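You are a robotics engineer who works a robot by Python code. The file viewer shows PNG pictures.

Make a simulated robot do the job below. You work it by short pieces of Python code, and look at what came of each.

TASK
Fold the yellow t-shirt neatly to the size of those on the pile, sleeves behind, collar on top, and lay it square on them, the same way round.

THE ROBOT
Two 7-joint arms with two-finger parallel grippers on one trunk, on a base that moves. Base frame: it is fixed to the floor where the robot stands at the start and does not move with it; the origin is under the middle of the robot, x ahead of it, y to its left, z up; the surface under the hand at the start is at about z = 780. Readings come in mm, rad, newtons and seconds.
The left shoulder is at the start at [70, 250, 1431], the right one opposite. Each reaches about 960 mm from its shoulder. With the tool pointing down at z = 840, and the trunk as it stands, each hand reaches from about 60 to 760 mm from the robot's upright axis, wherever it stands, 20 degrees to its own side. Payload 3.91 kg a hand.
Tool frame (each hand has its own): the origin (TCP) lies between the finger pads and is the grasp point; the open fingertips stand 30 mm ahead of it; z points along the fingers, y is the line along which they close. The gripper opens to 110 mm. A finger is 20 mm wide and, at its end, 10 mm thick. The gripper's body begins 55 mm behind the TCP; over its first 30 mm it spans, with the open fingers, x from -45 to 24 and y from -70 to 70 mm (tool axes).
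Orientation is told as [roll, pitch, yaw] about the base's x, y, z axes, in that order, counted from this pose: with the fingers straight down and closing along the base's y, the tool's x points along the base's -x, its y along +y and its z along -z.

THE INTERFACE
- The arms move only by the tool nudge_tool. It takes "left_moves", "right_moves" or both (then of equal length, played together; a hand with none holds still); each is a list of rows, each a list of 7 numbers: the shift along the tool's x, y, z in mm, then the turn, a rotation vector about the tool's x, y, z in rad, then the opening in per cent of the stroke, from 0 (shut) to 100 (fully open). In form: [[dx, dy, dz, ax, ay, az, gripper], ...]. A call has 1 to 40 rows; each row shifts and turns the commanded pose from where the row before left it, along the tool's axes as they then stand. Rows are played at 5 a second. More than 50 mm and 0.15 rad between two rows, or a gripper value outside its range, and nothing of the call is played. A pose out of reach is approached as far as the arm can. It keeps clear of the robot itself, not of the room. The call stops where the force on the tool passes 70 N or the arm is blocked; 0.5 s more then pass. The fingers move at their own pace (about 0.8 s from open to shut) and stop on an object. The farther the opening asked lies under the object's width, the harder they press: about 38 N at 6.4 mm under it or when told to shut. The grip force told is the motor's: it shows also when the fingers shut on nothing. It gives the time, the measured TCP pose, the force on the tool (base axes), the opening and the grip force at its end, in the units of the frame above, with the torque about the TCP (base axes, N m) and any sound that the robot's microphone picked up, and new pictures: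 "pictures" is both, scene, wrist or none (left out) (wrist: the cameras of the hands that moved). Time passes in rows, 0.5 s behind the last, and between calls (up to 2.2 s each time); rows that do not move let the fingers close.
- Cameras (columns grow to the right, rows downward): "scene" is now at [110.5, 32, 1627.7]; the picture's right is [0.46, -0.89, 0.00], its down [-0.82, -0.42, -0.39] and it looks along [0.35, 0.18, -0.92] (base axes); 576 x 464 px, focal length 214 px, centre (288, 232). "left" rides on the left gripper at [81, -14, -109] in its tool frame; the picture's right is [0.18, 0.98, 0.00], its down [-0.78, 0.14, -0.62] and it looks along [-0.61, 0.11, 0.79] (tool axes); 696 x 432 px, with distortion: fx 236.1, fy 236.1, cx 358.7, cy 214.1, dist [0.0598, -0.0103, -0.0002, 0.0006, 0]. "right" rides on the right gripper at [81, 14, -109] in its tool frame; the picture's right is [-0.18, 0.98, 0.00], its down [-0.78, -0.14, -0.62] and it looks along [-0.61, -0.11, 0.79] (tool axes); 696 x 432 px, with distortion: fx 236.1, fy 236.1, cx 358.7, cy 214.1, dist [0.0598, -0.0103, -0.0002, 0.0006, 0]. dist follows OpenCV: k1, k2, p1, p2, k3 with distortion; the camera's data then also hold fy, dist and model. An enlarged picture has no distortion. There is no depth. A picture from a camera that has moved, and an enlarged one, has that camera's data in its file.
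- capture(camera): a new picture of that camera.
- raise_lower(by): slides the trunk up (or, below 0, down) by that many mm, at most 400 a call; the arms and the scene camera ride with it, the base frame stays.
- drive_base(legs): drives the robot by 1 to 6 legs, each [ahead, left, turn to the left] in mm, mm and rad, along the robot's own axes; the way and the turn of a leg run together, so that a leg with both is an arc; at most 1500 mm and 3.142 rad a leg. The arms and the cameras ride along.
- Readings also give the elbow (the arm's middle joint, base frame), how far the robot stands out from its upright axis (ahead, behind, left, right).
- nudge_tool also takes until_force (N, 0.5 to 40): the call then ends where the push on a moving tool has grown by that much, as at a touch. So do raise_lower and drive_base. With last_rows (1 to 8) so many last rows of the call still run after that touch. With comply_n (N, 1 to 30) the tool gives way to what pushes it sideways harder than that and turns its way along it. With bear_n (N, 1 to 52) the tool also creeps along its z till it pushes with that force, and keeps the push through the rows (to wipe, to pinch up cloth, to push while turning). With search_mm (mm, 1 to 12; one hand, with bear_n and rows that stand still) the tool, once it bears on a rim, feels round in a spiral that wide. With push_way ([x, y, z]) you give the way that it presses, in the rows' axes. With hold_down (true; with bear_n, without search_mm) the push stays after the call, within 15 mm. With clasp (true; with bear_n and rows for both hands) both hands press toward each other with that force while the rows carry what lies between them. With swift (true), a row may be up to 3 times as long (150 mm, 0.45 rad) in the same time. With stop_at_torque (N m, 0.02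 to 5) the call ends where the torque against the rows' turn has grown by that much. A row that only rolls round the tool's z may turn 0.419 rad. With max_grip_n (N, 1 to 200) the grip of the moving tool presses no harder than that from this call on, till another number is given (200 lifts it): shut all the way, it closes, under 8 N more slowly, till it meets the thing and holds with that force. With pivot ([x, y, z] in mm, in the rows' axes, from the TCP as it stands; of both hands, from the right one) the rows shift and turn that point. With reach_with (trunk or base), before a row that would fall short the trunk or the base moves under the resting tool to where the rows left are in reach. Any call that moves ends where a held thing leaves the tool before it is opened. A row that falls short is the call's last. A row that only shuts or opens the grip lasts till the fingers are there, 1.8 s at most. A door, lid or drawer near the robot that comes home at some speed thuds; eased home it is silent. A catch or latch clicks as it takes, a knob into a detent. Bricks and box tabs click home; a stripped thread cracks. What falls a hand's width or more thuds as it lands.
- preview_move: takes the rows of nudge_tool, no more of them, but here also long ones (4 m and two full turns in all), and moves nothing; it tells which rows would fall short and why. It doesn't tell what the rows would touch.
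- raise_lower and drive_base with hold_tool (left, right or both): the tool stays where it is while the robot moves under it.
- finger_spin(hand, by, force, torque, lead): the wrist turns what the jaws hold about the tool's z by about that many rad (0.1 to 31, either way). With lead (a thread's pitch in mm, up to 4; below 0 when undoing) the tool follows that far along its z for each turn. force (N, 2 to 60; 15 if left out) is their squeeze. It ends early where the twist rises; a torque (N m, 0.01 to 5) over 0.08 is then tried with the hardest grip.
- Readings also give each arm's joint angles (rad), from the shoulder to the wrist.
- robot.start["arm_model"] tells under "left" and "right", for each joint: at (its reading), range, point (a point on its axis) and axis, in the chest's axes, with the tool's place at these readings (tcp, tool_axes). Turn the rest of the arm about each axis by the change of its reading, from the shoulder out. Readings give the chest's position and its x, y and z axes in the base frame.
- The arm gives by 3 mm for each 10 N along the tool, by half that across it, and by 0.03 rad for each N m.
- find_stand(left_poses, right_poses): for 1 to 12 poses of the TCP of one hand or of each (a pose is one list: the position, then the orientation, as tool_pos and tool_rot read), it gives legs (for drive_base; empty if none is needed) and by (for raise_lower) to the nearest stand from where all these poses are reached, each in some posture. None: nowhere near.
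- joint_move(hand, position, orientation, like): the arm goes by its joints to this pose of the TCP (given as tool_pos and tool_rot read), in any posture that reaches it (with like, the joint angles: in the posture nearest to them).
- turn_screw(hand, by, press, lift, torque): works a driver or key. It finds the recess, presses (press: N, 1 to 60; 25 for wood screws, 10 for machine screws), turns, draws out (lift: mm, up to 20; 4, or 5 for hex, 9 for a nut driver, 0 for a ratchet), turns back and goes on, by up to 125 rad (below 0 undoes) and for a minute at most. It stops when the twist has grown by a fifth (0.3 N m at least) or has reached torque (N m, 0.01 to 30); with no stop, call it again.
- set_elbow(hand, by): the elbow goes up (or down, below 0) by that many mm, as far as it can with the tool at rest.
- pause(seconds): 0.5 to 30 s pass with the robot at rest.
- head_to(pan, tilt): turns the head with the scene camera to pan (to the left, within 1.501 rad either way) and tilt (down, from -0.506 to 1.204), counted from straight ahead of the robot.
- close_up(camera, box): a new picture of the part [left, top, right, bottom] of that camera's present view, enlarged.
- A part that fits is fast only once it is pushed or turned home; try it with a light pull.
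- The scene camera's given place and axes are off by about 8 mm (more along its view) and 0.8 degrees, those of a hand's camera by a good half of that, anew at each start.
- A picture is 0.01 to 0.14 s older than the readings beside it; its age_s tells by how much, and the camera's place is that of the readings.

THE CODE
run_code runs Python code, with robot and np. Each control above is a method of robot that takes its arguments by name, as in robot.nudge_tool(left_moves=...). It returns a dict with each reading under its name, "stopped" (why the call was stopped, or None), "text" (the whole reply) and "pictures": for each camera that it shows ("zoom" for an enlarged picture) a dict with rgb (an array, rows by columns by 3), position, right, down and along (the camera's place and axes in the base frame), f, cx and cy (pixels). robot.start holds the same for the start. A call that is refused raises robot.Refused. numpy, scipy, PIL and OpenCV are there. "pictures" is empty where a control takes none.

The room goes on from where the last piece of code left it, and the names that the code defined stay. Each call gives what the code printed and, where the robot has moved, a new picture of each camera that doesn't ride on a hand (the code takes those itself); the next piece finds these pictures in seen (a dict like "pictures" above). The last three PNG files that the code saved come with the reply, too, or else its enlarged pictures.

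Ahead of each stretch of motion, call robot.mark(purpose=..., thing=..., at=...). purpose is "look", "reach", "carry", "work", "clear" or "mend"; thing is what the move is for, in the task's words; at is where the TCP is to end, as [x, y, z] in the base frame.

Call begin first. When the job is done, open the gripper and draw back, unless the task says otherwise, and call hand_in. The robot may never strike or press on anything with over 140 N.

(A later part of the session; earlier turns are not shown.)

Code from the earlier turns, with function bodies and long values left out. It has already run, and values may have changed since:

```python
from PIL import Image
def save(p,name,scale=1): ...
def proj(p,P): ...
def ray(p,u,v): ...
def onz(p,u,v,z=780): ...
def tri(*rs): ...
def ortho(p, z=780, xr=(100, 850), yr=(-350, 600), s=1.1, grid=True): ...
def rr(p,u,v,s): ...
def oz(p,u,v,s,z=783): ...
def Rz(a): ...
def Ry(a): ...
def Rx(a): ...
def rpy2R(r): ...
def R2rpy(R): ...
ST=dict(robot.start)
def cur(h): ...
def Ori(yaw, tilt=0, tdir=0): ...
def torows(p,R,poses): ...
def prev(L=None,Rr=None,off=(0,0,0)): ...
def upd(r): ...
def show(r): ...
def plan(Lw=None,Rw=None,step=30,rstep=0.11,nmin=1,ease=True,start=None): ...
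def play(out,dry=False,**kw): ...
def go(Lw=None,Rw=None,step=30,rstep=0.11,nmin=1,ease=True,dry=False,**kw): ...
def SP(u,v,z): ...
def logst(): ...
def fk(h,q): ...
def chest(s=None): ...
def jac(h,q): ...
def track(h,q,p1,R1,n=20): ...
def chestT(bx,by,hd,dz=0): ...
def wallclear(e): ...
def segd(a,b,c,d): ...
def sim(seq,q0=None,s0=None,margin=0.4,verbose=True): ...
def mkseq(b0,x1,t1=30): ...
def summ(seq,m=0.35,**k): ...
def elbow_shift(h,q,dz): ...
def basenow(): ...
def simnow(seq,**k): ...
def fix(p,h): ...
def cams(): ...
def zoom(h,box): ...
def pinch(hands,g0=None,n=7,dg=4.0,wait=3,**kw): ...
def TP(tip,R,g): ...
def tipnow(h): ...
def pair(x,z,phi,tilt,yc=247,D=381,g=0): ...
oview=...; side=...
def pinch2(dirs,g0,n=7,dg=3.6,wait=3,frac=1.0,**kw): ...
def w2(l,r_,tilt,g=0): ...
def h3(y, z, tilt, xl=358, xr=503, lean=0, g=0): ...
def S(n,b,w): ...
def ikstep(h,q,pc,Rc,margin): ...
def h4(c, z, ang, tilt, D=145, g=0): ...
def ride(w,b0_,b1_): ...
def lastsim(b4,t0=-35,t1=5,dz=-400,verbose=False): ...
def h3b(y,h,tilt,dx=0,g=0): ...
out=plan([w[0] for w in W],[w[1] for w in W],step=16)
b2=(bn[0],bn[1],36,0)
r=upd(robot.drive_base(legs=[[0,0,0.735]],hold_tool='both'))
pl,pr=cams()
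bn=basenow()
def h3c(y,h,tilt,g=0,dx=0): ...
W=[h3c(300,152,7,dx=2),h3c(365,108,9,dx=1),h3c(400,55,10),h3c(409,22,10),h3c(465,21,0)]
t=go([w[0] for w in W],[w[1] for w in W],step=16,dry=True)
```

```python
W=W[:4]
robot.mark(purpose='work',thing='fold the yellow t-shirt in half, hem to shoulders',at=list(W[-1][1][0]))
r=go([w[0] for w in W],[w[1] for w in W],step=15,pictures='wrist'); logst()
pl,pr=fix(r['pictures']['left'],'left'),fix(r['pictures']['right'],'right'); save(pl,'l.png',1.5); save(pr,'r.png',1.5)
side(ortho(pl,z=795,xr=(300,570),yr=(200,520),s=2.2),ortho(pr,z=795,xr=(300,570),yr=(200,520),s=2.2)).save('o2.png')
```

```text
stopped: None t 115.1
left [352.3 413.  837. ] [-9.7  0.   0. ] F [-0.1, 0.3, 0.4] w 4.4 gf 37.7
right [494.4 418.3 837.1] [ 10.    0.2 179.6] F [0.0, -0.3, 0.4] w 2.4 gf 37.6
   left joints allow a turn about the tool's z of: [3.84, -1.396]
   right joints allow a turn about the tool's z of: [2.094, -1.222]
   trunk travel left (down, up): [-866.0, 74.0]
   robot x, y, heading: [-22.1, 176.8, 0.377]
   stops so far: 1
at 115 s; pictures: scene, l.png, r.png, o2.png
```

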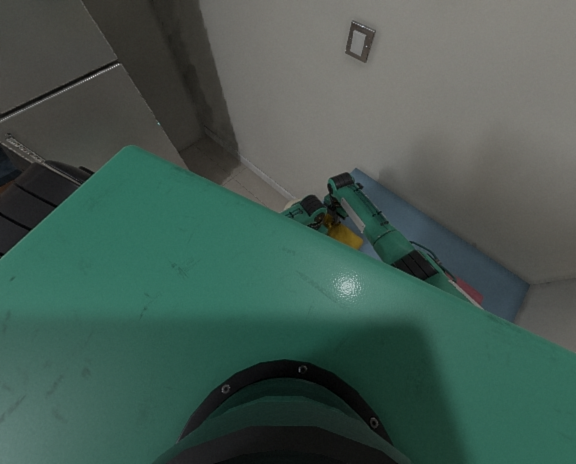

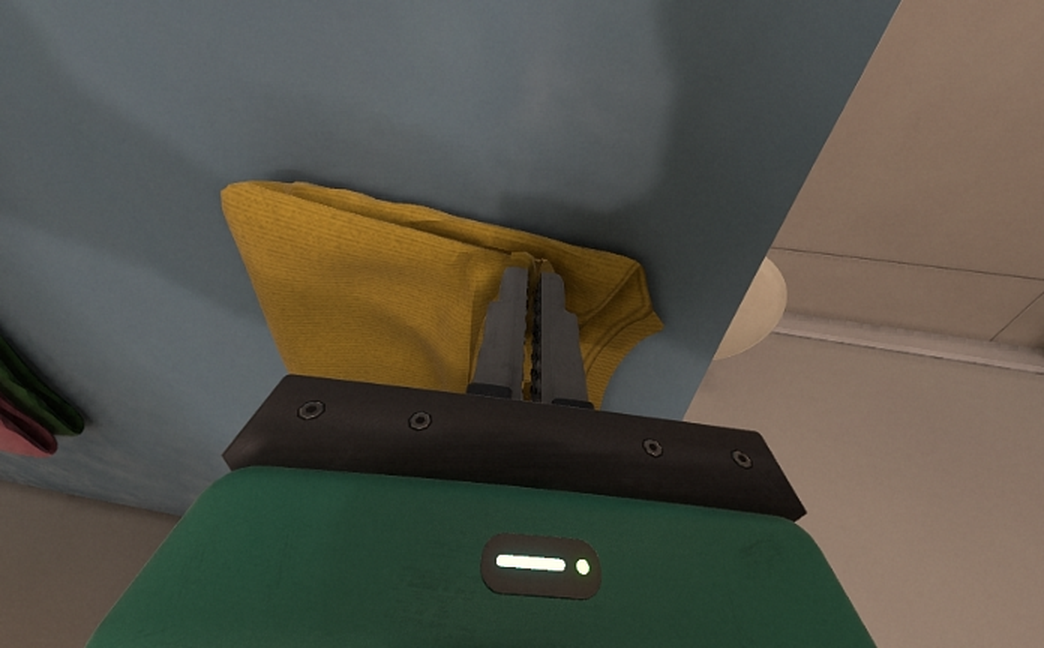

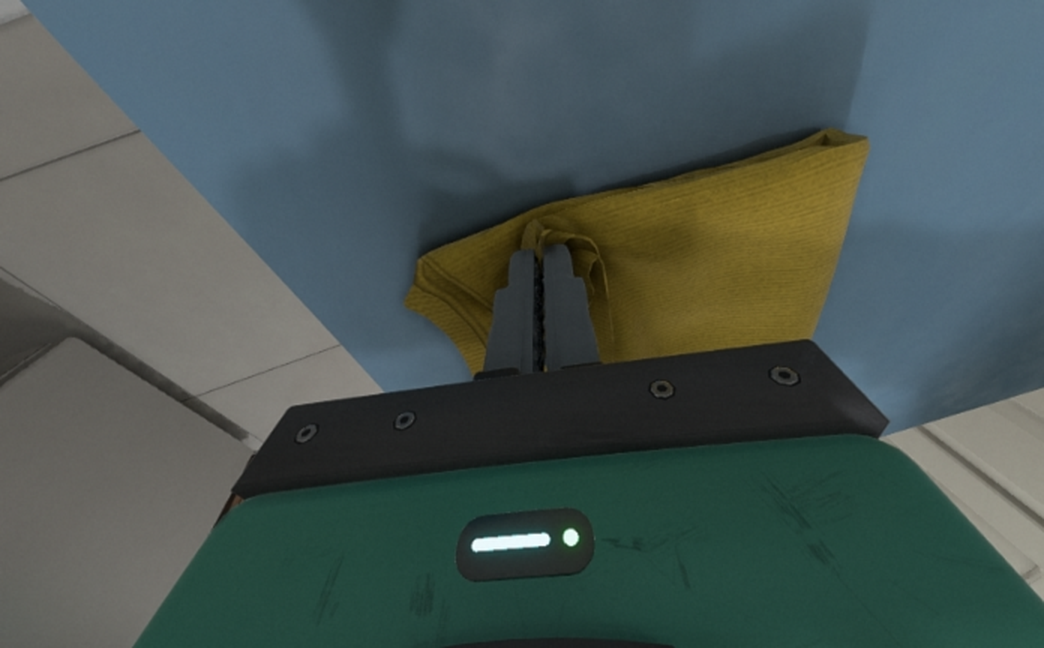

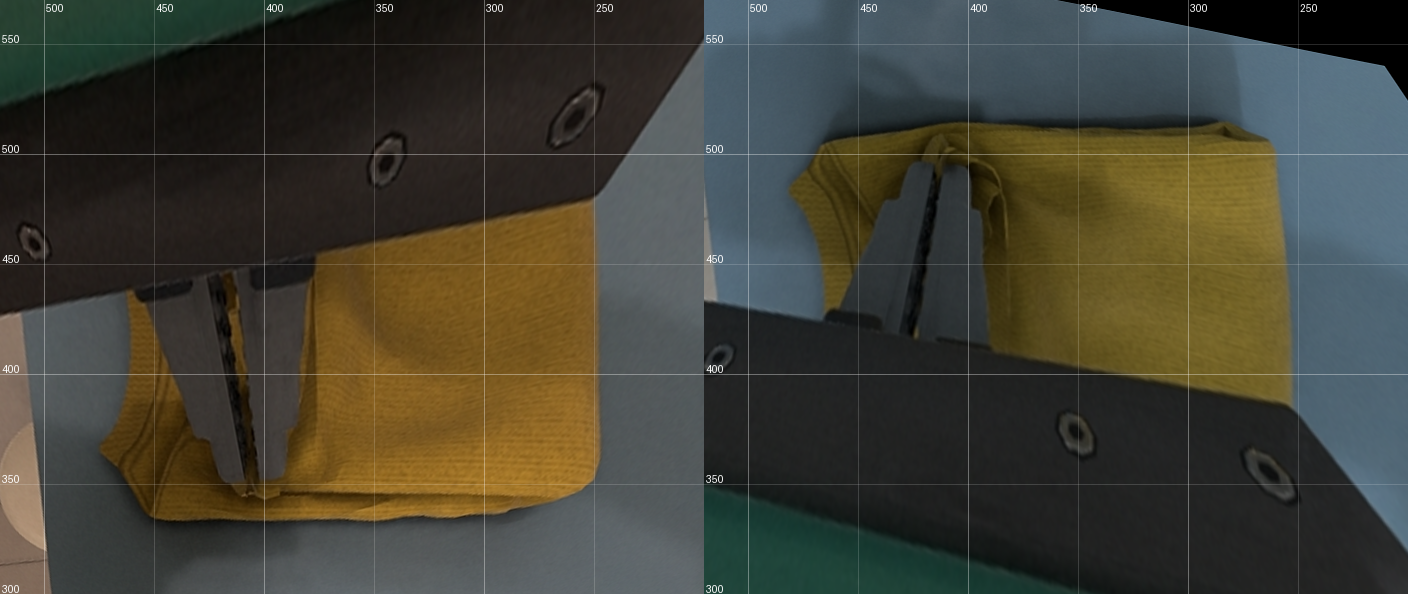

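```python
robot.mark(purpose='work',thing='let go and smooth out the hem of the yellow t-shirt',at=[495,445,835])
W=[h3c(417,22,8,g=20),h3c(437,20,4,g=22)]
r=go([w[0] for w in W],[w[1] for w in W],step=5,ease=False,pictures='wrist'); logst()
side(Image.fromarray(zoom('left',[250,110,450,235])['rgb']),Image.fromarray(zoom('right',[260,110,460,235])['rgb'])).save('o.png')
```

```text
stopped: None t 117.0
left [351.9 435.7 834.7] [-4.6 -0.1  0. ] F [0.1, 0.1, 0.4] w 22.4 gf 0.1
right [496.  442.2 834.9] [  4.2  -0.2 179.6] F [0.0, -0.5, -0.2] w 23.5 gf 0.0
   left joints allow a turn about the tool's z of: [4.189, -1.571]
   right joints allow a turn about the tool's z of: [1.92, -1.222]
   trunk travel left (down, up): [-866.0, 74.0]
   robot x, y, heading: [-22.1, 176.8, 0.377]
   stops so far: 1
at 118 s; pictures: scene, o.png
```

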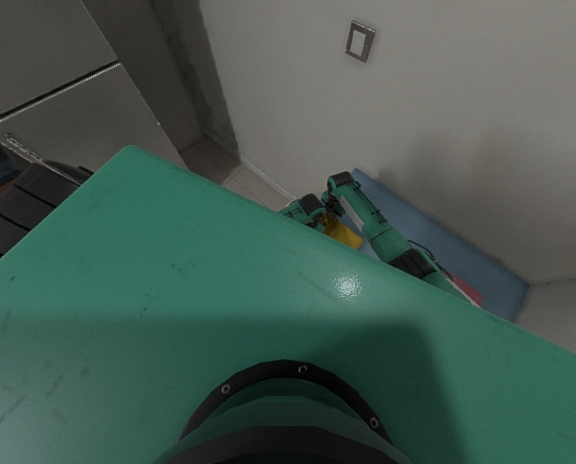

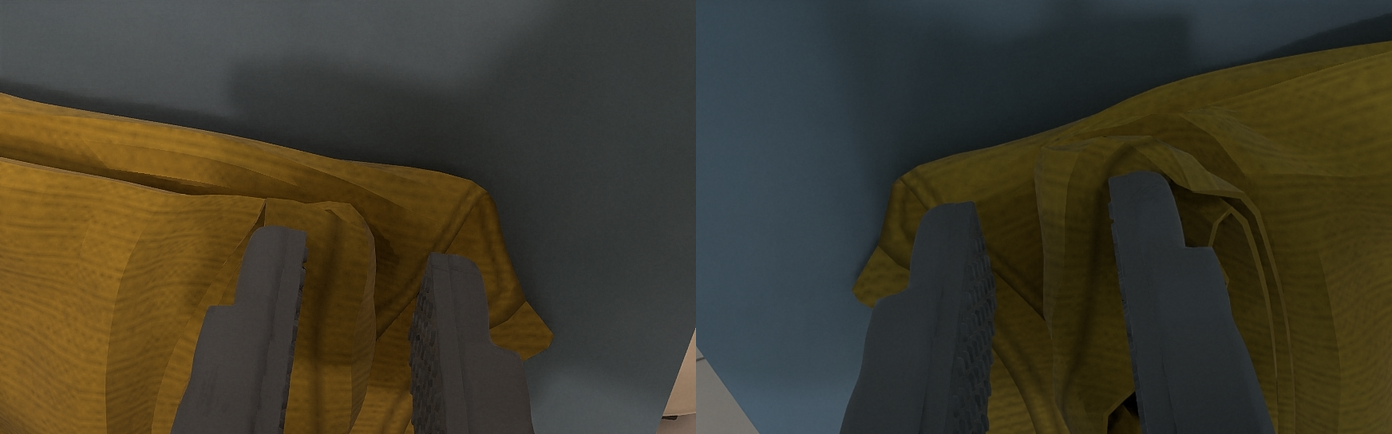

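```python
W=[h3c(462,18,0,g=22),h3c(476,21,0,g=22)]
r=go([w[0] for w in W],[w[1] for w in W],step=6,ease=False)
robot.mark(purpose='reach',thing='fold end of the yellow t-shirt',at=[430,260,820])
W=[h3c(478,50,0,g=26),h3c(440,105,0,g=36),h3c(375,125,0,g=46)]
r=go([w[0] for w in W],[w[1] for w in W],step=18,pictures='wrist'); logst()
pl,pr=fix(r['pictures']['left'],'left'),fix(r['pictures']['right'],'right')
side(ortho(pl,z=797,xr=(300,570),yr=(200,520),s=2.2),ortho(pr,z=797,xr=(300,570),yr=(200,520),s=2.2)).save('o2.png')
zl3=zoom('left',[230,70,510,270]); zr3=zoom('right',[210,50,490,250]); save(zl3,'l.png',1.5); save(zr3,'r.png',1.5)
```

```text
stopped: None t 121.7
left [352.4 472.9 835.5] [0.2 0.1 0. ] F [0.2, 0.2, -0.1] w 22.4 gf 0.0
right [495.7 479.9 835.6] [ -0.1   0.  179.2] F [0.0, -0.1, -0.2] w 23.5 gf 0.0
   left joints allow a turn about the tool's z of: [4.189, -1.745]
   right joints allow a turn about the tool's z of: [1.396, -1.047]
   trunk travel left (down, up): [-866.0, 74.0]
   robot x, y, heading: [-22.1, 176.8, 0.377]
   stops so far: 1
stopped: None t 125.2
left [353.  371.3 940.4] [0.  0.  0.1] F [0.1, 0.0, 0.2] w 49.5 gf 0.1
right [495.2 376.9 940.7] [ -0.2   0.2 179.6] F [0.0, -0.3, 0.0] w 50.8 gf 0.0
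   left joints allow a turn about the tool's z of: [4.538, -1.047]
   right joints allow a turn about the tool's z of: [2.269, -1.396]
   trunk travel left (down, up): [-866.0, 74.0]
   robot x, y, heading: [-22.1, 176.8, 0.377]
   stops so far: 1
at 125 s; pictures: scene, o2.png, l.png, r.png
```

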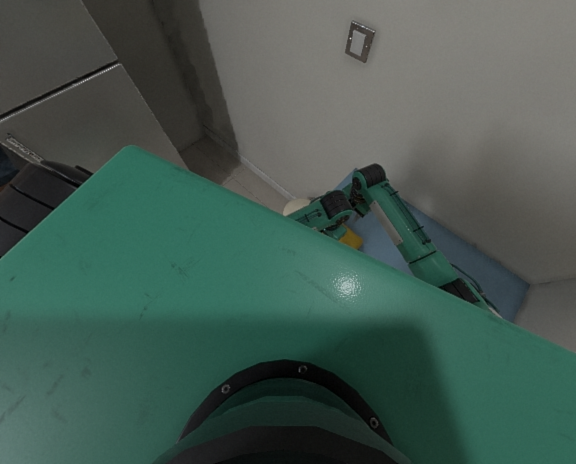

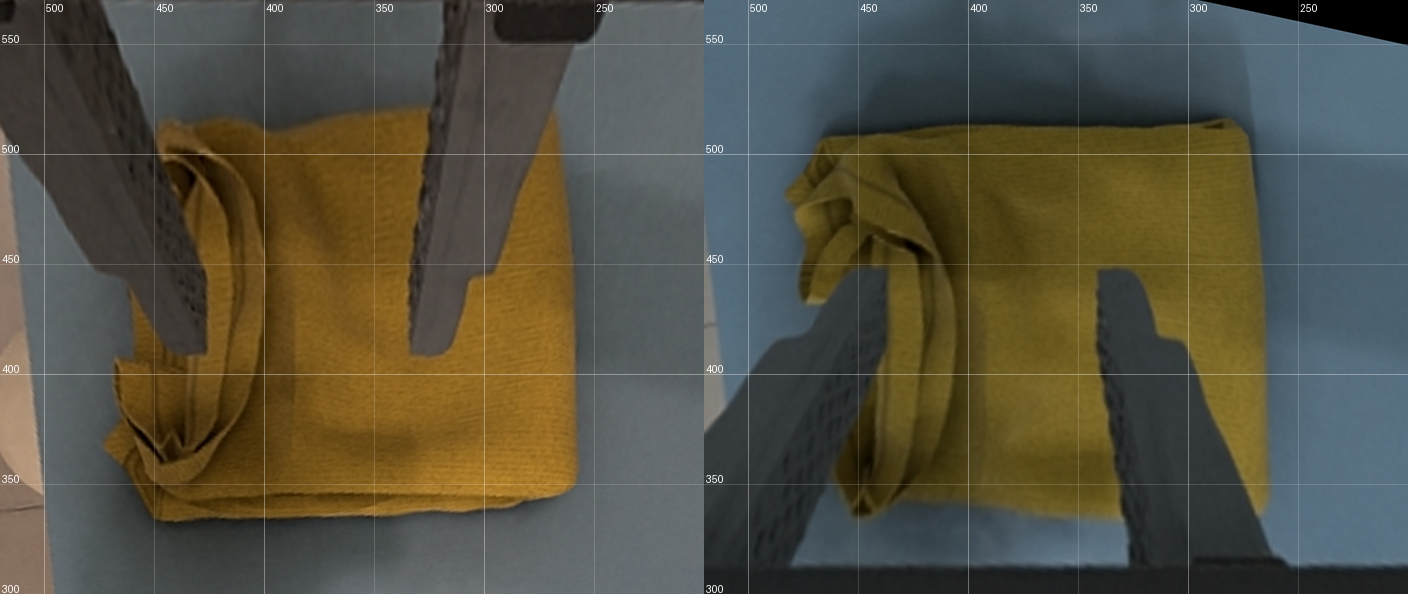

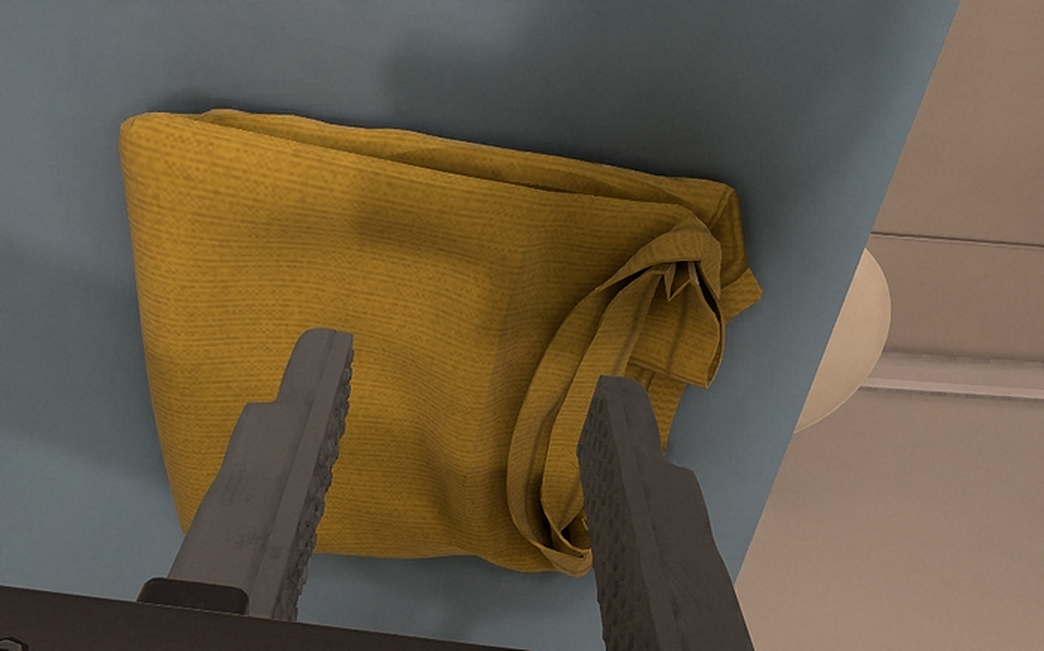

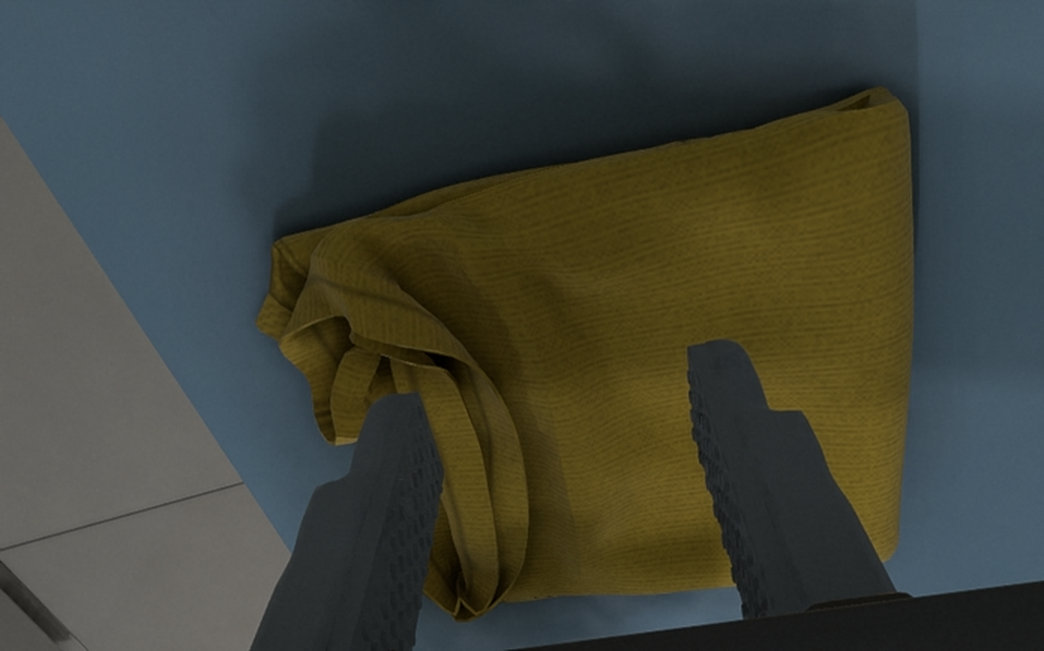

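```python
for n,a,b in[('innerV',(680,263),(462,588)),('outer',(697,218),(462,622))]:
    print(n,tri(rr(zl3,*a,1.5),rr(zr3,*b,1.5)))
from scipy.ndimage import gaussian_filter as gf
def gray(p,z,xr,yr,s): return np.asarray(ortho(p,z=z,xr=xr,yr=yr,s=s,grid=False).convert('L'),float)
ims=[]
for z_ in(805,812,820,828):
    ims.append(side(ortho(zl3,z=z_,xr=(330,520),yr=(370,490),s=1.9),ortho(zr3,z=z_,xr=(330,520),yr=(378,498),s=1.9)))
im=Image.new('RGB',(ims[0].width*2+10,ims[0].height*2+10))
for i,a in enumerate(ims): im.paste(a,((i%2)*(a.width+10),(i//2)*(a.height+10)))
im.resize((int(im.width*1.3),int(im.height*1.3)),Image.LANCZOS).save('o.png')
```

```text
innerV (array([359.282, 440.961, 803.375]), [1.6, 1.6])
outer (array([343.193, 442.733, 806.044]), [3.9, 3.9])
at 125 s; pictures: o.png
```

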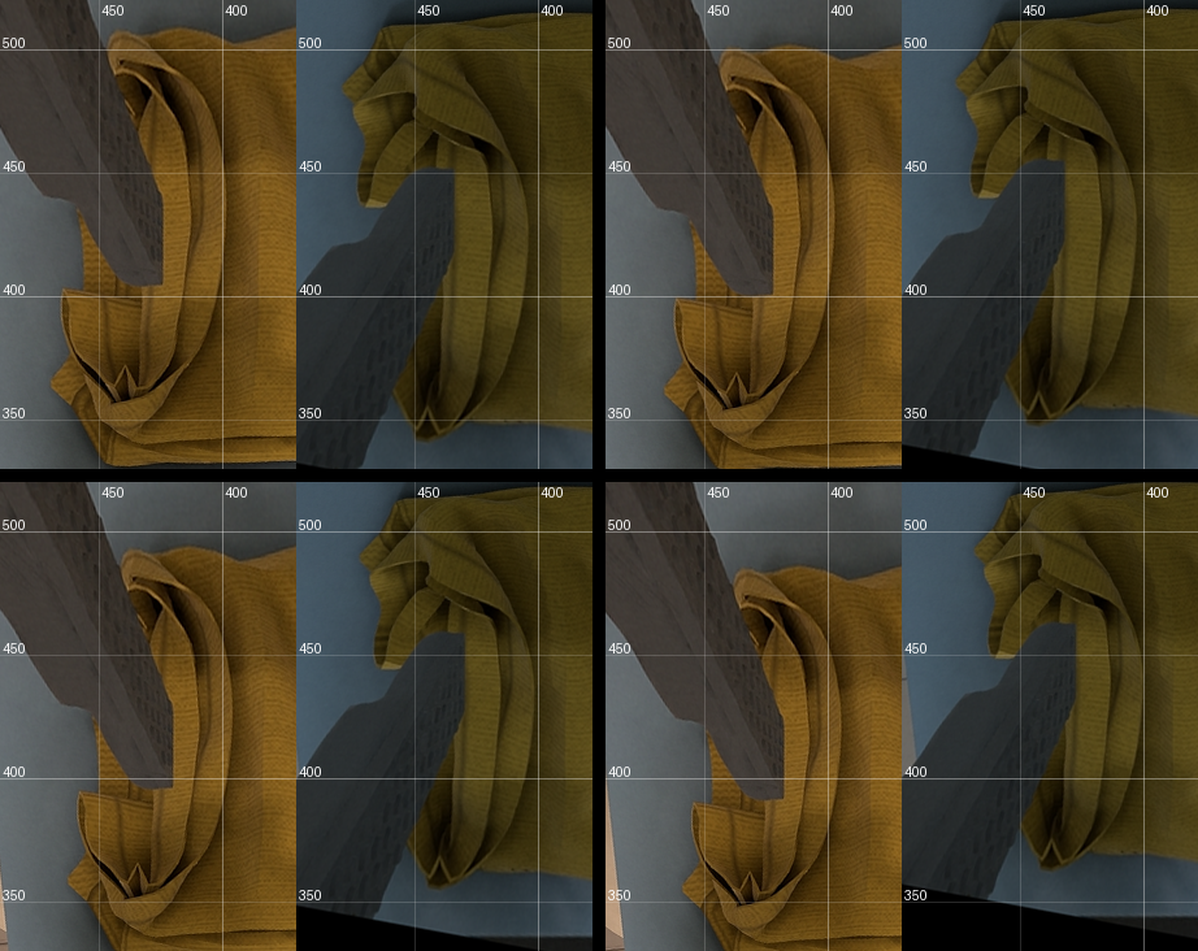

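```python
g4=46.
Rr_=Ori(179.5)
Lw=[TP([362,374,890],Ori(0),20),TP([420,374,840],Ori(0),6),TP([425,378,810],Ori(0),6),TP([425,435,807.5],Ori(0),6),TP([425,466,807],Ori(0),6),TP([418,468,850],Ori(0),12),TP([362,370,900],Ori(0),g4)]
Rw=[TP([510,290,900],Rr_,g4)]+[TP([520,238,885],Rr_,g4)]*6
simnow([('p%d'%i,bn,a[:2],b[:2]) for i,(a,b) in enumerate(zip(Lw[:3],Rw[:3]))],margin=.25)
out=plan(Lw,Rw,step=14)
t=play(out,dry=True)
if 'every row' in t:
    robot.mark(purpose='work',thing='smooth the hem of the yellow t-shirt flat',at=[425,466,837])
    r=play(out,pictures='wrist'); logst()
    pl,pr=fix(r['pictures']['left'],'left'),fix(r['pictures']['right'],'right')
    side(ortho(pl,z=797,xr=(300,570),yr=(200,520),s=2.2),ortho(pr,z=797,xr=(300,570),yr=(200,520),s=2.2)).save('o2.png')
    zl3=zoom('left',[230,70,510,270]); save(zl3,'l.png',1.5); save(pr,'r.png',1.5)
```

```text
p0        wall   211 arms  137 err   0   0 eR [ 381.  -57. 1116.] eL [  33.  536. 1054.]
      qL [ 0.26  0.2  -0.82  1.75  0.34 -1.77  0.48] qR [ 0.58  0.33 -0.97  1.52  0.65 -1.62 -1.89]
p1        wall   167 arms  166 err   0   0 eR [ 375. -103. 1118.] eL [  78.  517. 1062.]
      qL [ 0.35  0.12 -0.82  1.46  0.34 -1.62  0.41] qR [ 0.53  0.43 -0.94  1.57  0.67 -1.58 -1.93]
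p2        wall   167 arms  169 err   0   0 eR [ 375. -103. 1118.] eL [  81.  513. 1062.]
      qL [ 0.35  0.1  -0.83  1.36  0.33 -1.54  0.39] qR [ 0.53  0.43 -0.94  1.57  0.67 -1.58 -1.93]
35 rows: every row is in reach
stopped: None t 133.2
left [361.7 370.7 929.8] [ 0.1  0.1 -0.2] F [-0.1, 0.3, 0.1] w 49.0 gf 0.0
right [519.6 237.8 915.3] [  0.2  -0.1 179.6] F [0.2, -0.3, -0.1] w 50.8 gf 0.0
   left joints allow a turn about the tool's z of: [4.538, -1.047]
   right joints allow a turn about the tool's z of: [3.491, -1.222]
   trunk travel left (down, up): [-866.0, 74.0]
   robot x, y, heading: [-22.1, 176.8, 0.377]
   stops so far: 1
at 133 s; pictures: scene, o2.png, l.png, r.png
```

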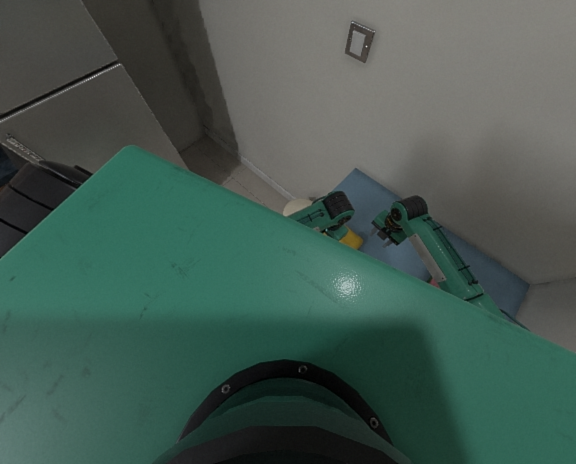

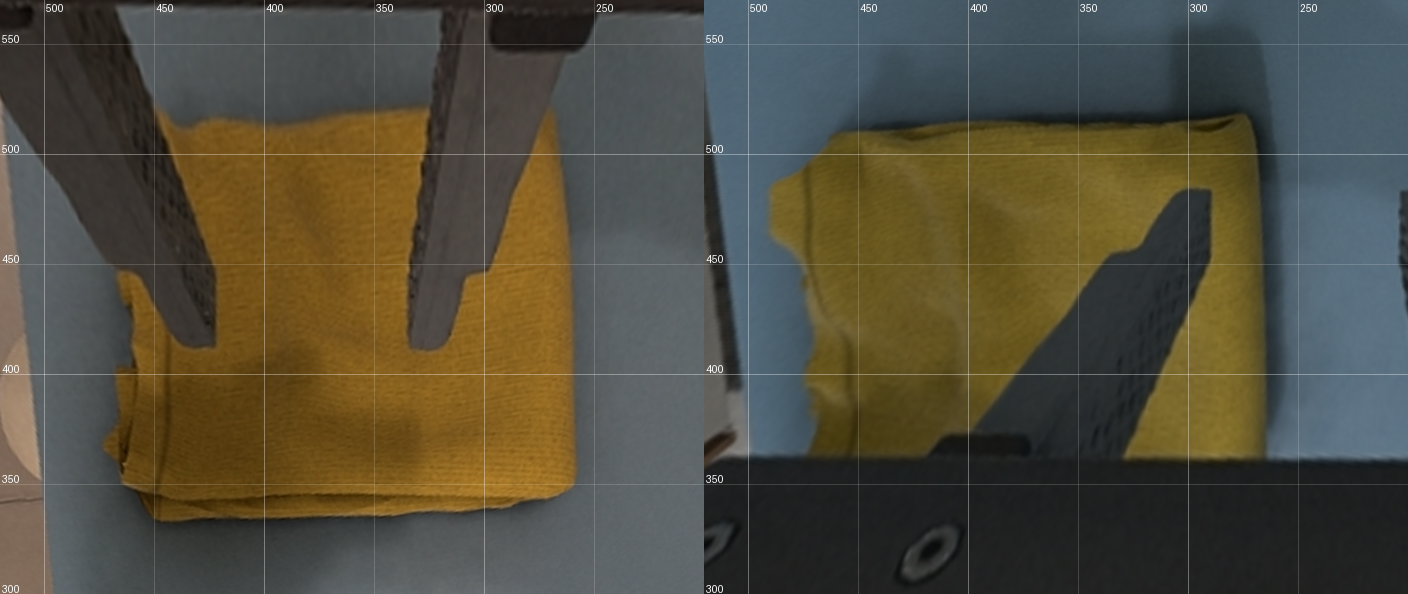

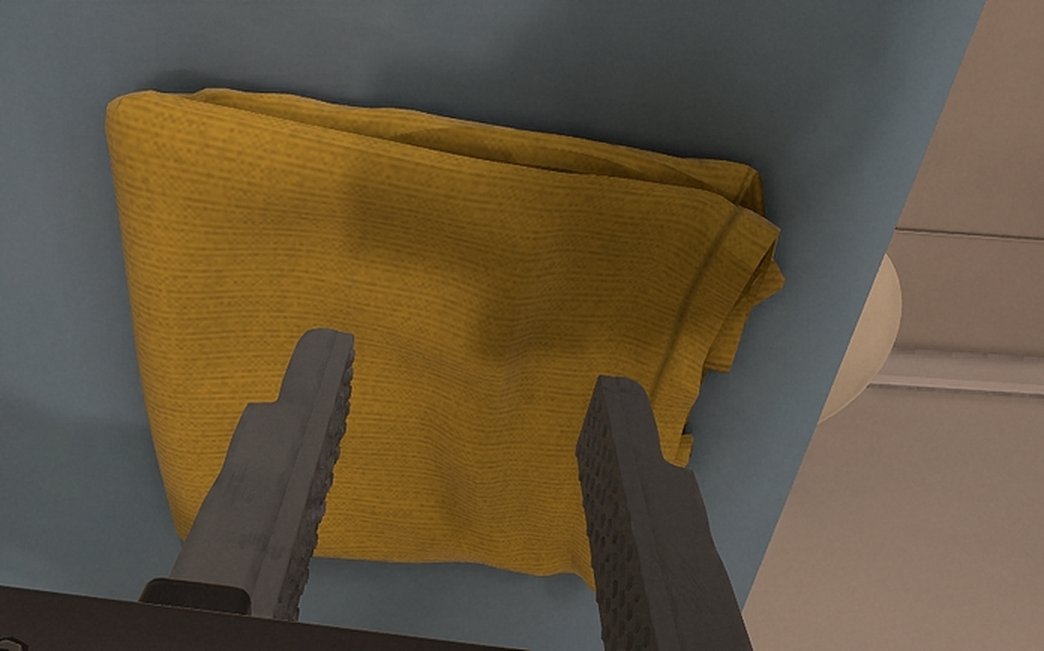

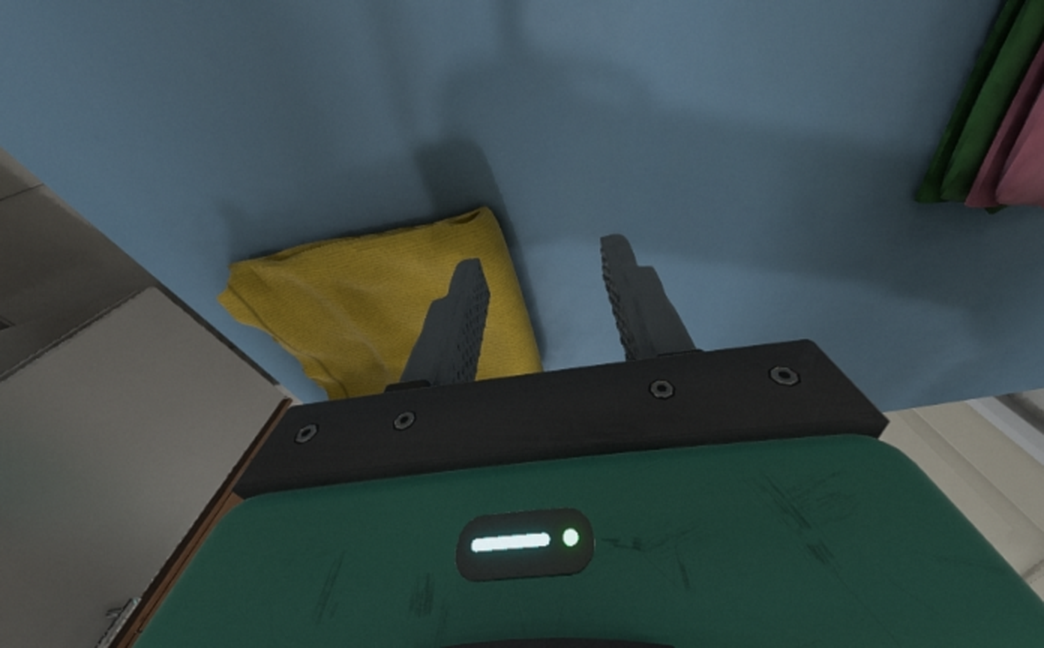

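```python
g4=35.
def hp(yl,yr,z,tilt=-10,g=g4,xl=361,xr=499): return TP([xl,yl,z],Ori(2,tilt,-88),g),TP([xr,yr,z],Ori(181.5,tilt,-88),g)
W=[hp(290,270,868,-7),hp(269,279,825)]
simnow([S('p%d'%i,bn,w) for i,w in enumerate(W+[hp(269,279,790)])],margin=.25)
out=plan([w[0] for w in W],[w[1] for w in W],step=18)
t=play(out,dry=True)
if 'every row' in t:
    robot.mark(purpose='reach',thing='fold end of the yellow t-shirt',at=[361,264,820])
    r=play(out,pictures='wrist'); logst()
    pl,pr=fix(r['pictures']['left'],'left'),fix(r['pictures']['right'],'right'); save(pl,'l.png',1.5); save(pr,'r.png',1.5)
    side(oview(pl,'left',z=795),oview(pr,'right',z=795)).save('o.png')
```

```text
p0        wall   168 arms  135 err   0   0 eR [ 358.  -99. 1105.] eL [  47.  454. 1044.]
      qL [ 0.22  0.   -0.91  1.61  0.07 -1.81  0.57] qR [ 0.48  0.41 -0.94  1.57  0.67 -1.45 -1.96]
p1        wall   173 arms  122 err   0   0 eR [ 346.  -92. 1096.] eL [  54.  437. 1045.]
      qL [ 0.22 -0.04 -0.97  1.46  0.02 -1.72  0.62] qR [ 0.45  0.38 -0.94  1.46  0.66 -1.31 -2.02]
p2        wall   182 arms  121 err   0   0 eR [ 339.  -82. 1090.] eL [  54.  433. 1045.]
      qL [ 0.22 -0.05 -0.98  1.36  0.01 -1.62  0.62] qR [ 0.44  0.35 -0.95  1.36  0.65 -1.23 -2.05]
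10 rows: every row is in reach
stopped: None t 135.7
left [362.2 264.1 854.5] [10.   0.   1.9] F [0.1, -0.1, -0.1] w 38.1 gf 0.0
right [498.9 274.3 854.6] [  -9.8   -0.2 -178.7] F [0.0, -0.4, 0.3] w 37.9 gf 0.0
   left joints allow a turn about the tool's z of: [4.538, -0.524]
   right joints allow a turn about the tool's z of: [2.269, -1.222]
   trunk travel left (down, up): [-866.0, 74.0]
   robot x, y, heading: [-22.1, 176.8, 0.377]
   stops so far: 1
at 136 s; pictures: scene, l.png, r.png, o.png
```

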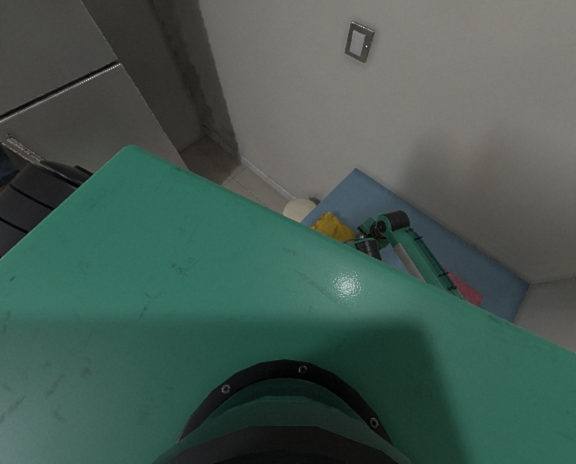

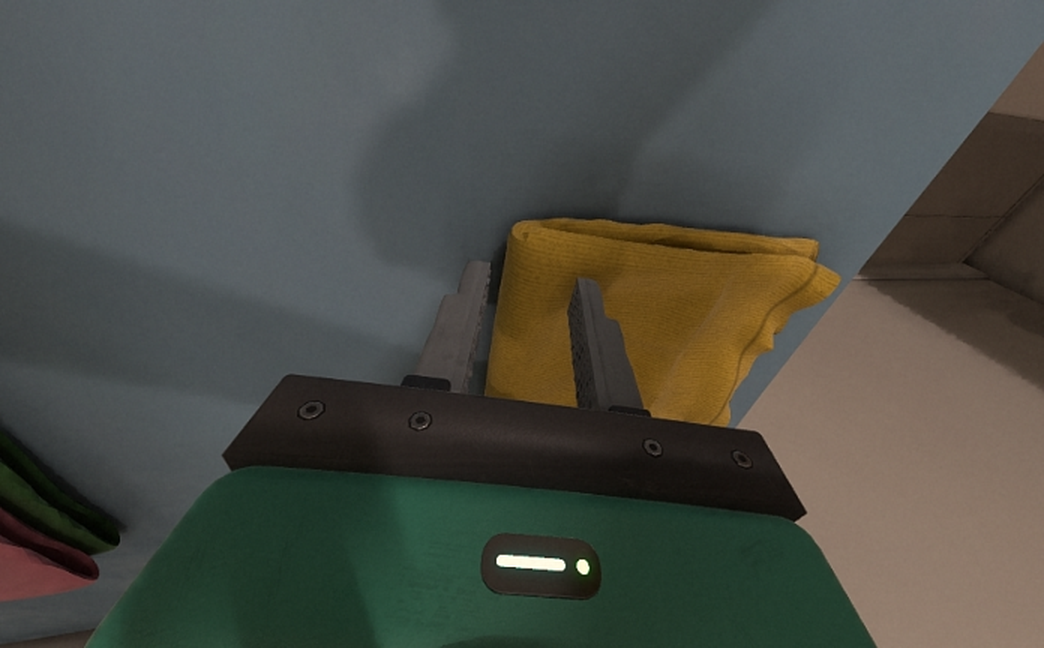

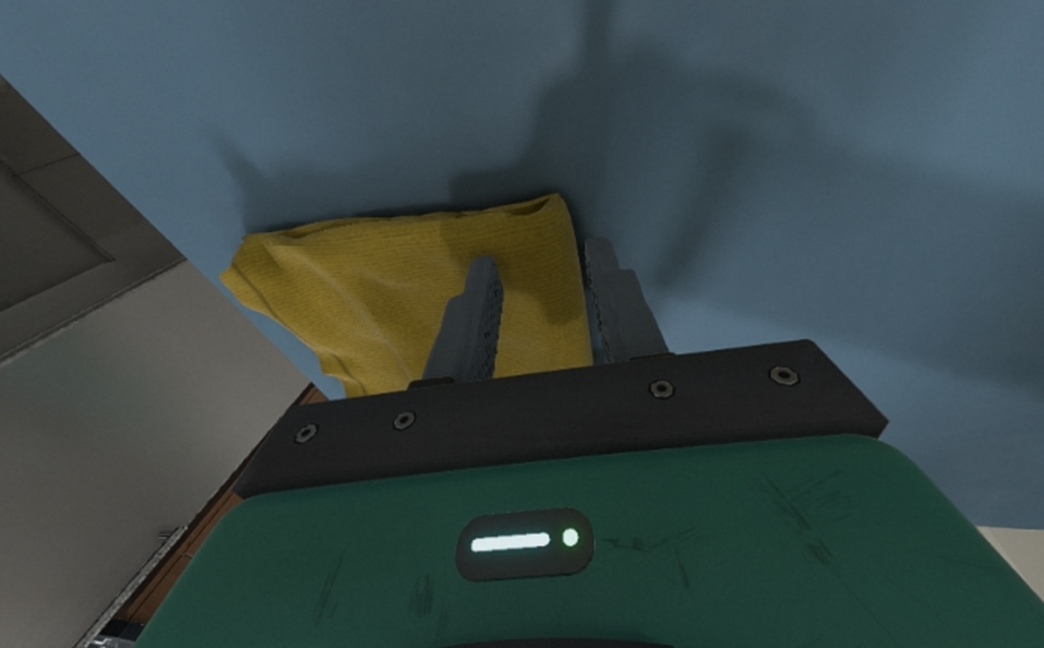

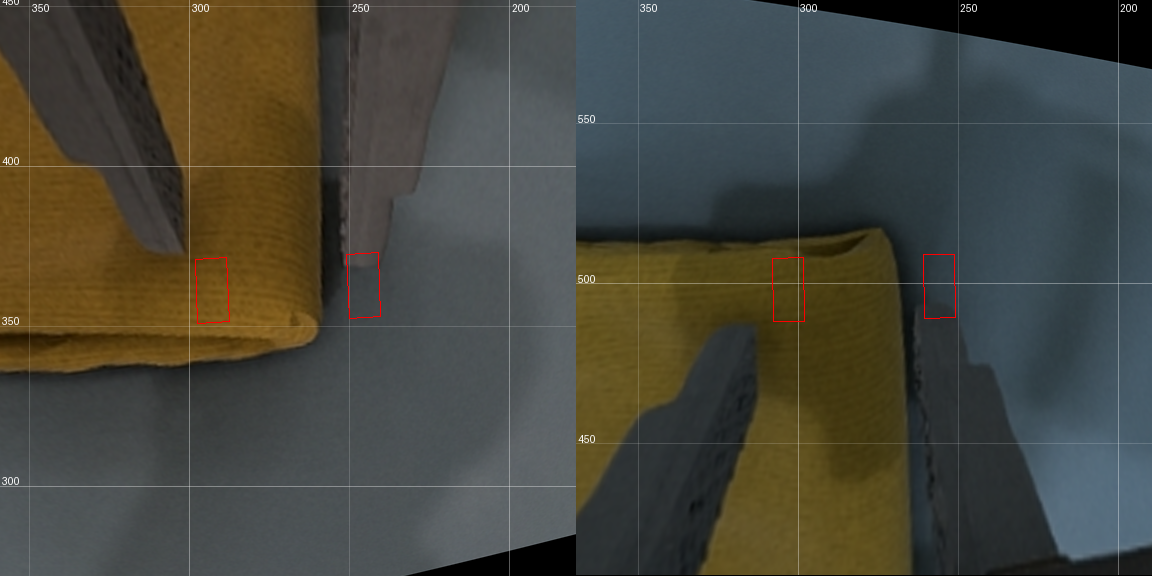

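```python
w=hp(269,279,793,xl=361,xr=497)
r=go([w[0]],[w[1]],step=7)
robot.mark(purpose='work',thing='pinch the fold end of the yellow t-shirt',at=[361,279,822])
r=pinch2({'left':(0,1,0),'right':(0,1,0)},g4,n=6,frac=.8,pictures='wrist'); logst()
side(Image.fromarray(zoom('left',[270,110,450,230])['rgb']),Image.fromarray(zoom('right',[270,110,450,230])['rgb'])).save('o.png')
pl,pr=fix(r['pictures']['left'],'left'),fix(r['pictures']['right'],'right'); save(pl,'l.png',1.5); save(pr,'r.png',1.5)
print(tipnow('left'),tipnow('right'))
```

```text
stopped: None t 137.4
left [360.9 263.1 823.2] [10.   0.   1.9] F [0.2, 0.4, 0.5] w 38.1 gf 0.2
right [497.5 273.5 822.5] [ -10.2    0.  -178.7] F [-0.1, -0.3, 0.7] w 37.9 gf 0.1
   left joints allow a turn about the tool's z of: [2.967, -0.524]
   right joints allow a turn about the tool's z of: [2.094, -1.222]
   trunk travel left (down, up): [-866.0, 74.0]
   robot x, y, heading: [-22.1, 176.8, 0.377]
   stops so far: 1
stopped: None t 140.4
left [362.1 277.6 820.3] [10.1 -0.4  2.1] F [1.6, -1.4, 5.5] w 8.3 gf 14.9
right [496.8 287.8 820.4] [ -10.1    0.1 -178.3] F [-1.0, -1.9, 5.8] w 8.7 gf 12.8
   left joints allow a turn about the tool's z of: [3.142, -0.524]
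   right joints allow a turn about the tool's z of: [2.269, -1.222]
   trunk travel left (down, up): [-866.0, 74.0]
   robot x, y, heading: [-22.1, 176.8, 0.377]
   stops so far: 1
[362.112 282.857 790.764] [496.704 293.052 790.864]
at 141 s; pictures: scene, o.png, l.png, r.png
```

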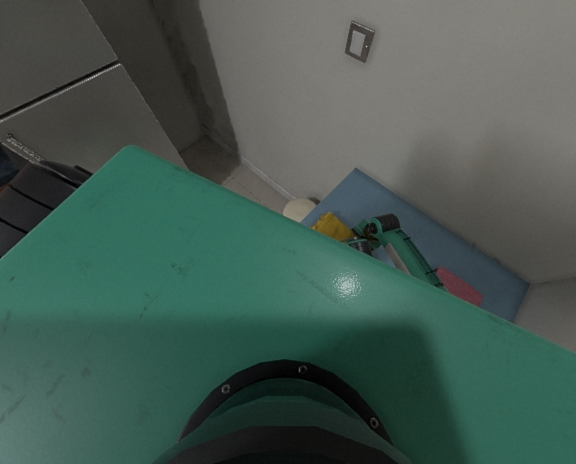

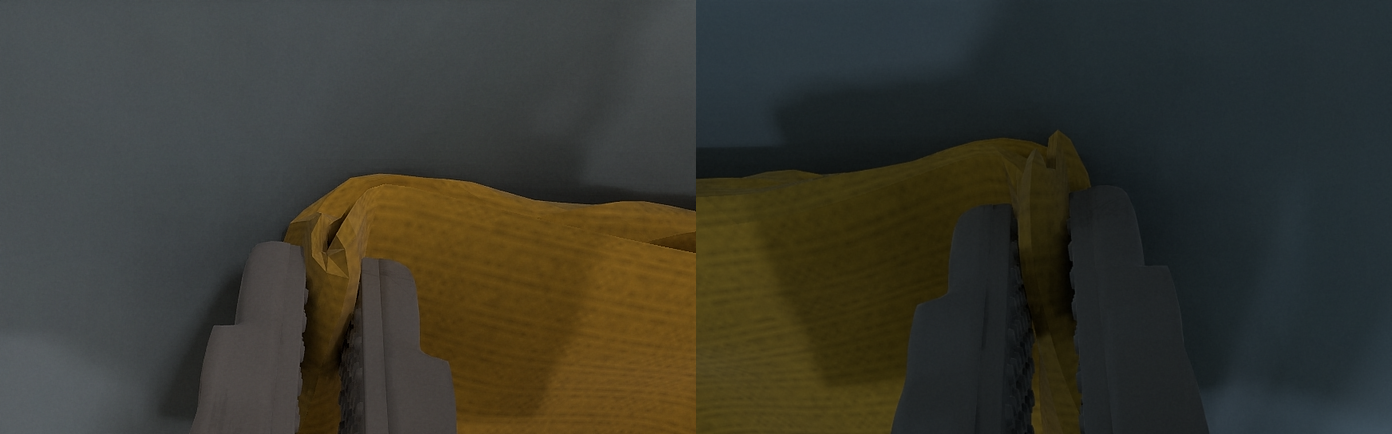

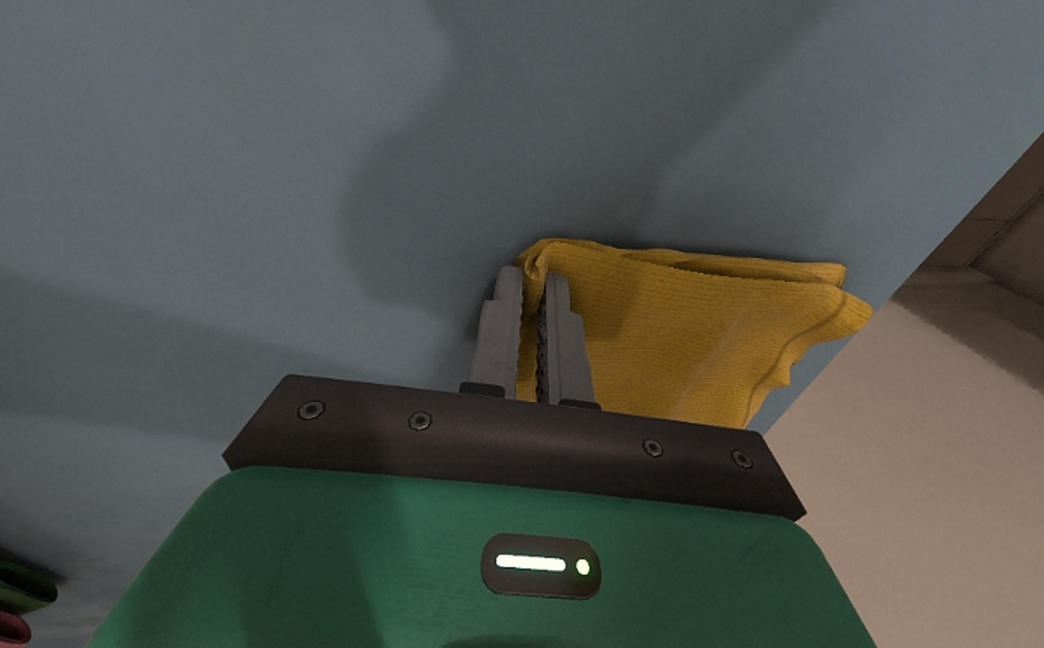

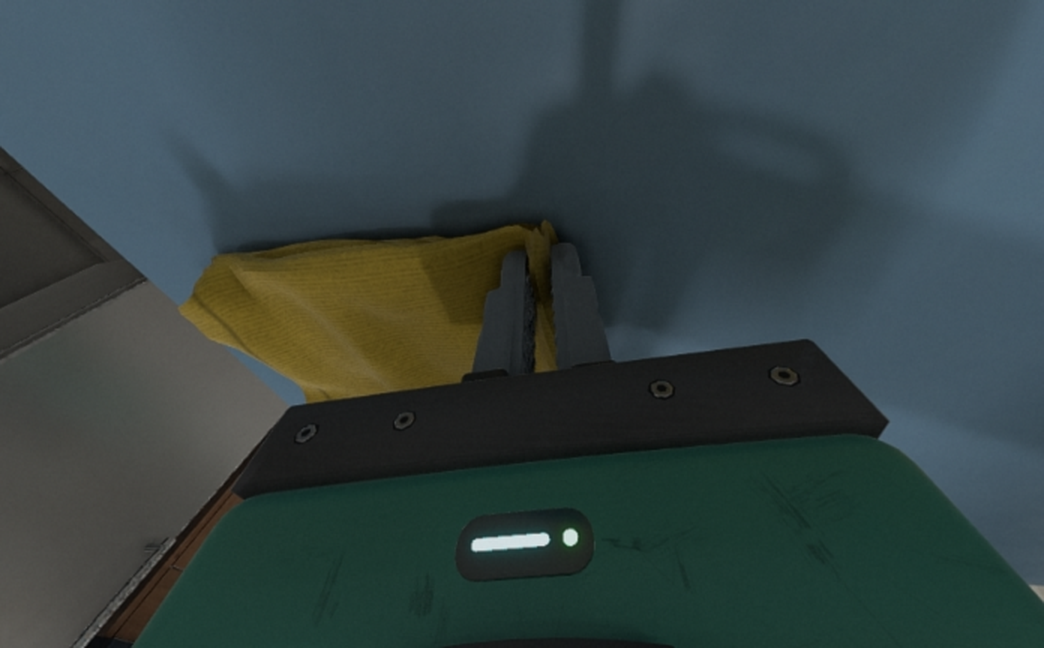

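```python
def h4(c,z,ang,tilt,D=135.5,g=0):
    a=np.radians(ang); n=np.array([-np.sin(a),np.cos(a),0]); c=np.array([c[0],c[1],z],float)
    return TP(c+n*D/2,Ori(ang-92,tilt,ang+180),g),TP(c-n*D/2,Ori(ang+87.6,tilt,ang+180),g)
def lower_full(q,dz=-400):
    z0=jac('right',q)[2][3][2]
    for i in range(60):
        q2=elbow_shift('right',q,-5); e=jac('right',q2)[2][3]
        if e[2]>jac('right',q)[2][3][2]-2 or e[2]<z0+dz: break
        q=q2
    return q,jac('right',q)[2][3][2]-z0
for b4,t0 in[((80,112,-20,0),-30),((70,115,-17,0),-30),((80,112,-24,0),-30),((60,110,-15,0),-25)]:
    ws=h4((455,-102),1040,7.5,t0); w=ride(ws,b4,bn)
    ang=7.5-b4[2]+bn[2]; ctip=(w[0][0]+30*w[0][1][:,2]+w[1][0]+30*w[1][1][:,2])/2
    Wl=[h4((429,295),825,94.3,-10),h4((427,325),900,93,-10),h4((425,345),985,88,-12),h4(((425+ctip[0])/2,(345+ctip[1])/2+10),1025,(88+ang)/2,-20),w]
    print(b4,ctip.round(0),round(ang,1)); 
    q4,s4=simnow([S('l%d'%i,bn,x) for i,x in enumerate(Wl)],margin=.25,verbose=False)
    print('  lift',summ([S('l%d'%i,bn,x) for i,x in enumerate(Wl)],s0=(bn,cur('left'),cur('right')),m=.25),q4['left'].round(2),q4['right'].round(2))
    go([x[0] for x in Wl],[x[1] for x in Wl],step=18,dry=True)
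    sq=[S('start',b4,ws),S('mid',b4,h4((575,-86),935,7.5,-10)),S('end',b4,h4((645,-77),835,7.5,15)),S('off',b4,h4((670,-74),860,7.5,10))]
    for dz in(0,-60,-400):
        qq=dict(q4); d=0
        if dz: qq['right'],d=lower_full(q4['right'],dz)
        print('  dz',round(d),qq['right'].round(2),summ(sq,q0=qq,s0=(b4,ws[0][:2],ws[1][:2]),m=.25))
```

```text
(80, 112, -20, 0) [ 401.  265. 1041.] 49.1
  lift l0 200/0,0 | l1 201/0,0 | l2 215/11,0 | l3 166/3,0 | l4 96/0,0 [-0.11 -0.26 -0.8   2.05 -0.79 -1.85 -0.69] [ 0.15  0.53 -0.61  2.28  0.38 -1.54 -1.16]
22 rows: every row is in reach
  dz 0 [ 0.15  0.53 -0.61  2.28  0.38 -1.54 -1.16] start -46/0,0 | mid -43/0,0 | end 3/0,0 | off 79/0,0
  dz -55 [-0.08  0.03 -0.24  2.28  0.13 -1.69 -1.72] start 155/0,0 | mid 140/0,0 | end 117/0,0 | off 98/0,0
  dz -55 [-0.08  0.03 -0.24  2.28  0.13 -1.69 -1.72] start 155/0,0 | mid 140/0,0 | end 117/0,0 | off 98/0,0
(70, 115, -17, 0) [ 415.  246. 1041.] 46.1
  lift l0 200/0,0 | l1 201/0,0 | l2 215/11,0 | l3 157/3,0 | l4 81/0,0 [-0.06 -0.26 -0.83  2.   -0.75 -1.86 -0.69] [ 0.12  0.56 -0.56  2.29  0.39 -1.52 -1.14]
23 rows: every row is in reach
  dz 0 [ 0.12  0.56 -0.56  2.29  0.39 -1.52 -1.14] start -53/0,0 | mid -50/0,0 | end -1/0,0 | off 76/0,0
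  dz -57 [-0.07  0.14 -0.24  2.29  0.19 -1.67 -1.61] start 115/0,0 | mid 111/0,0 | end 111/0,0 | off 109/0,0
  dz -60 [-0.09  0.02 -0.17  2.29  0.13 -1.69 -1.74] start 161/0,0 | mid 145/0,0 | end 124/0,0 | off 111/0,0
(80, 112, -24, 0) [ 394.  294. 1041.] 53.1
  lift l0 200/0,0 | l1 201/0,0 | l2 215/11,0 | l3 180/3,0 | l4 122/0,0 [-0.13 -0.25 -0.75  2.09 -0.81 -1.85 -0.69] [ 0.21  0.47 -0.67  2.23  0.38 -1.55 -1.2 ]
21 rows: every row is in reach
  dz 0 [ 0.21  0.47 -0.67  2.23  0.38 -1.55 -1.2 ] start -32/0,0 | mid -30/0,0 | end 14/0,1 | off 94/0,1
  dz -49 [-0.04  0.   -0.29  2.23  0.12 -1.69 -1.74] start 163/0,0 | mid 146/0,0 | end 111/0,1 | off 103/0,1
  dz -49 [-0.04  0.   -0.29  2.23  0.12 -1.69 -1.74] start 163/0,0 | mid 146/0,0 | end 111/0,1 | off 103/0,1
(60, 110, -15, 0) [ 422.  241. 1041.] 44.1
  lift l0 200/0,0 | l1 201/0,0 | l2 215/11,0 | l3 155/3,0 | l4 91/0,0 [-0.02 -0.28 -0.78  1.98 -0.65 -1.9  -0.74] [ 0.18  0.55 -0.56  2.26  0.43 -1.63 -1.11]
23 rows: every row is in reach
  dz 0 [ 0.18  0.55 -0.56  2.26  0.43 -1.63 -1.11] start -61/0,0 | mid -57/0,0 | end -7/0,0 | off 73/0,0
  dz -58 [-0.01  0.13 -0.24  2.26  0.18 -1.78 -1.57] start 83/0,0 | mid 82/0,0 | end 89/0,0 | off 108/0,0
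  dz -61 [-0.04 -0.   -0.16  2.26  0.09 -1.8  -1.72] start 132/0,0 | mid 120/0,0 | end 118/0,0 | off 112/0,0
at 141 s; pictures: scene
```

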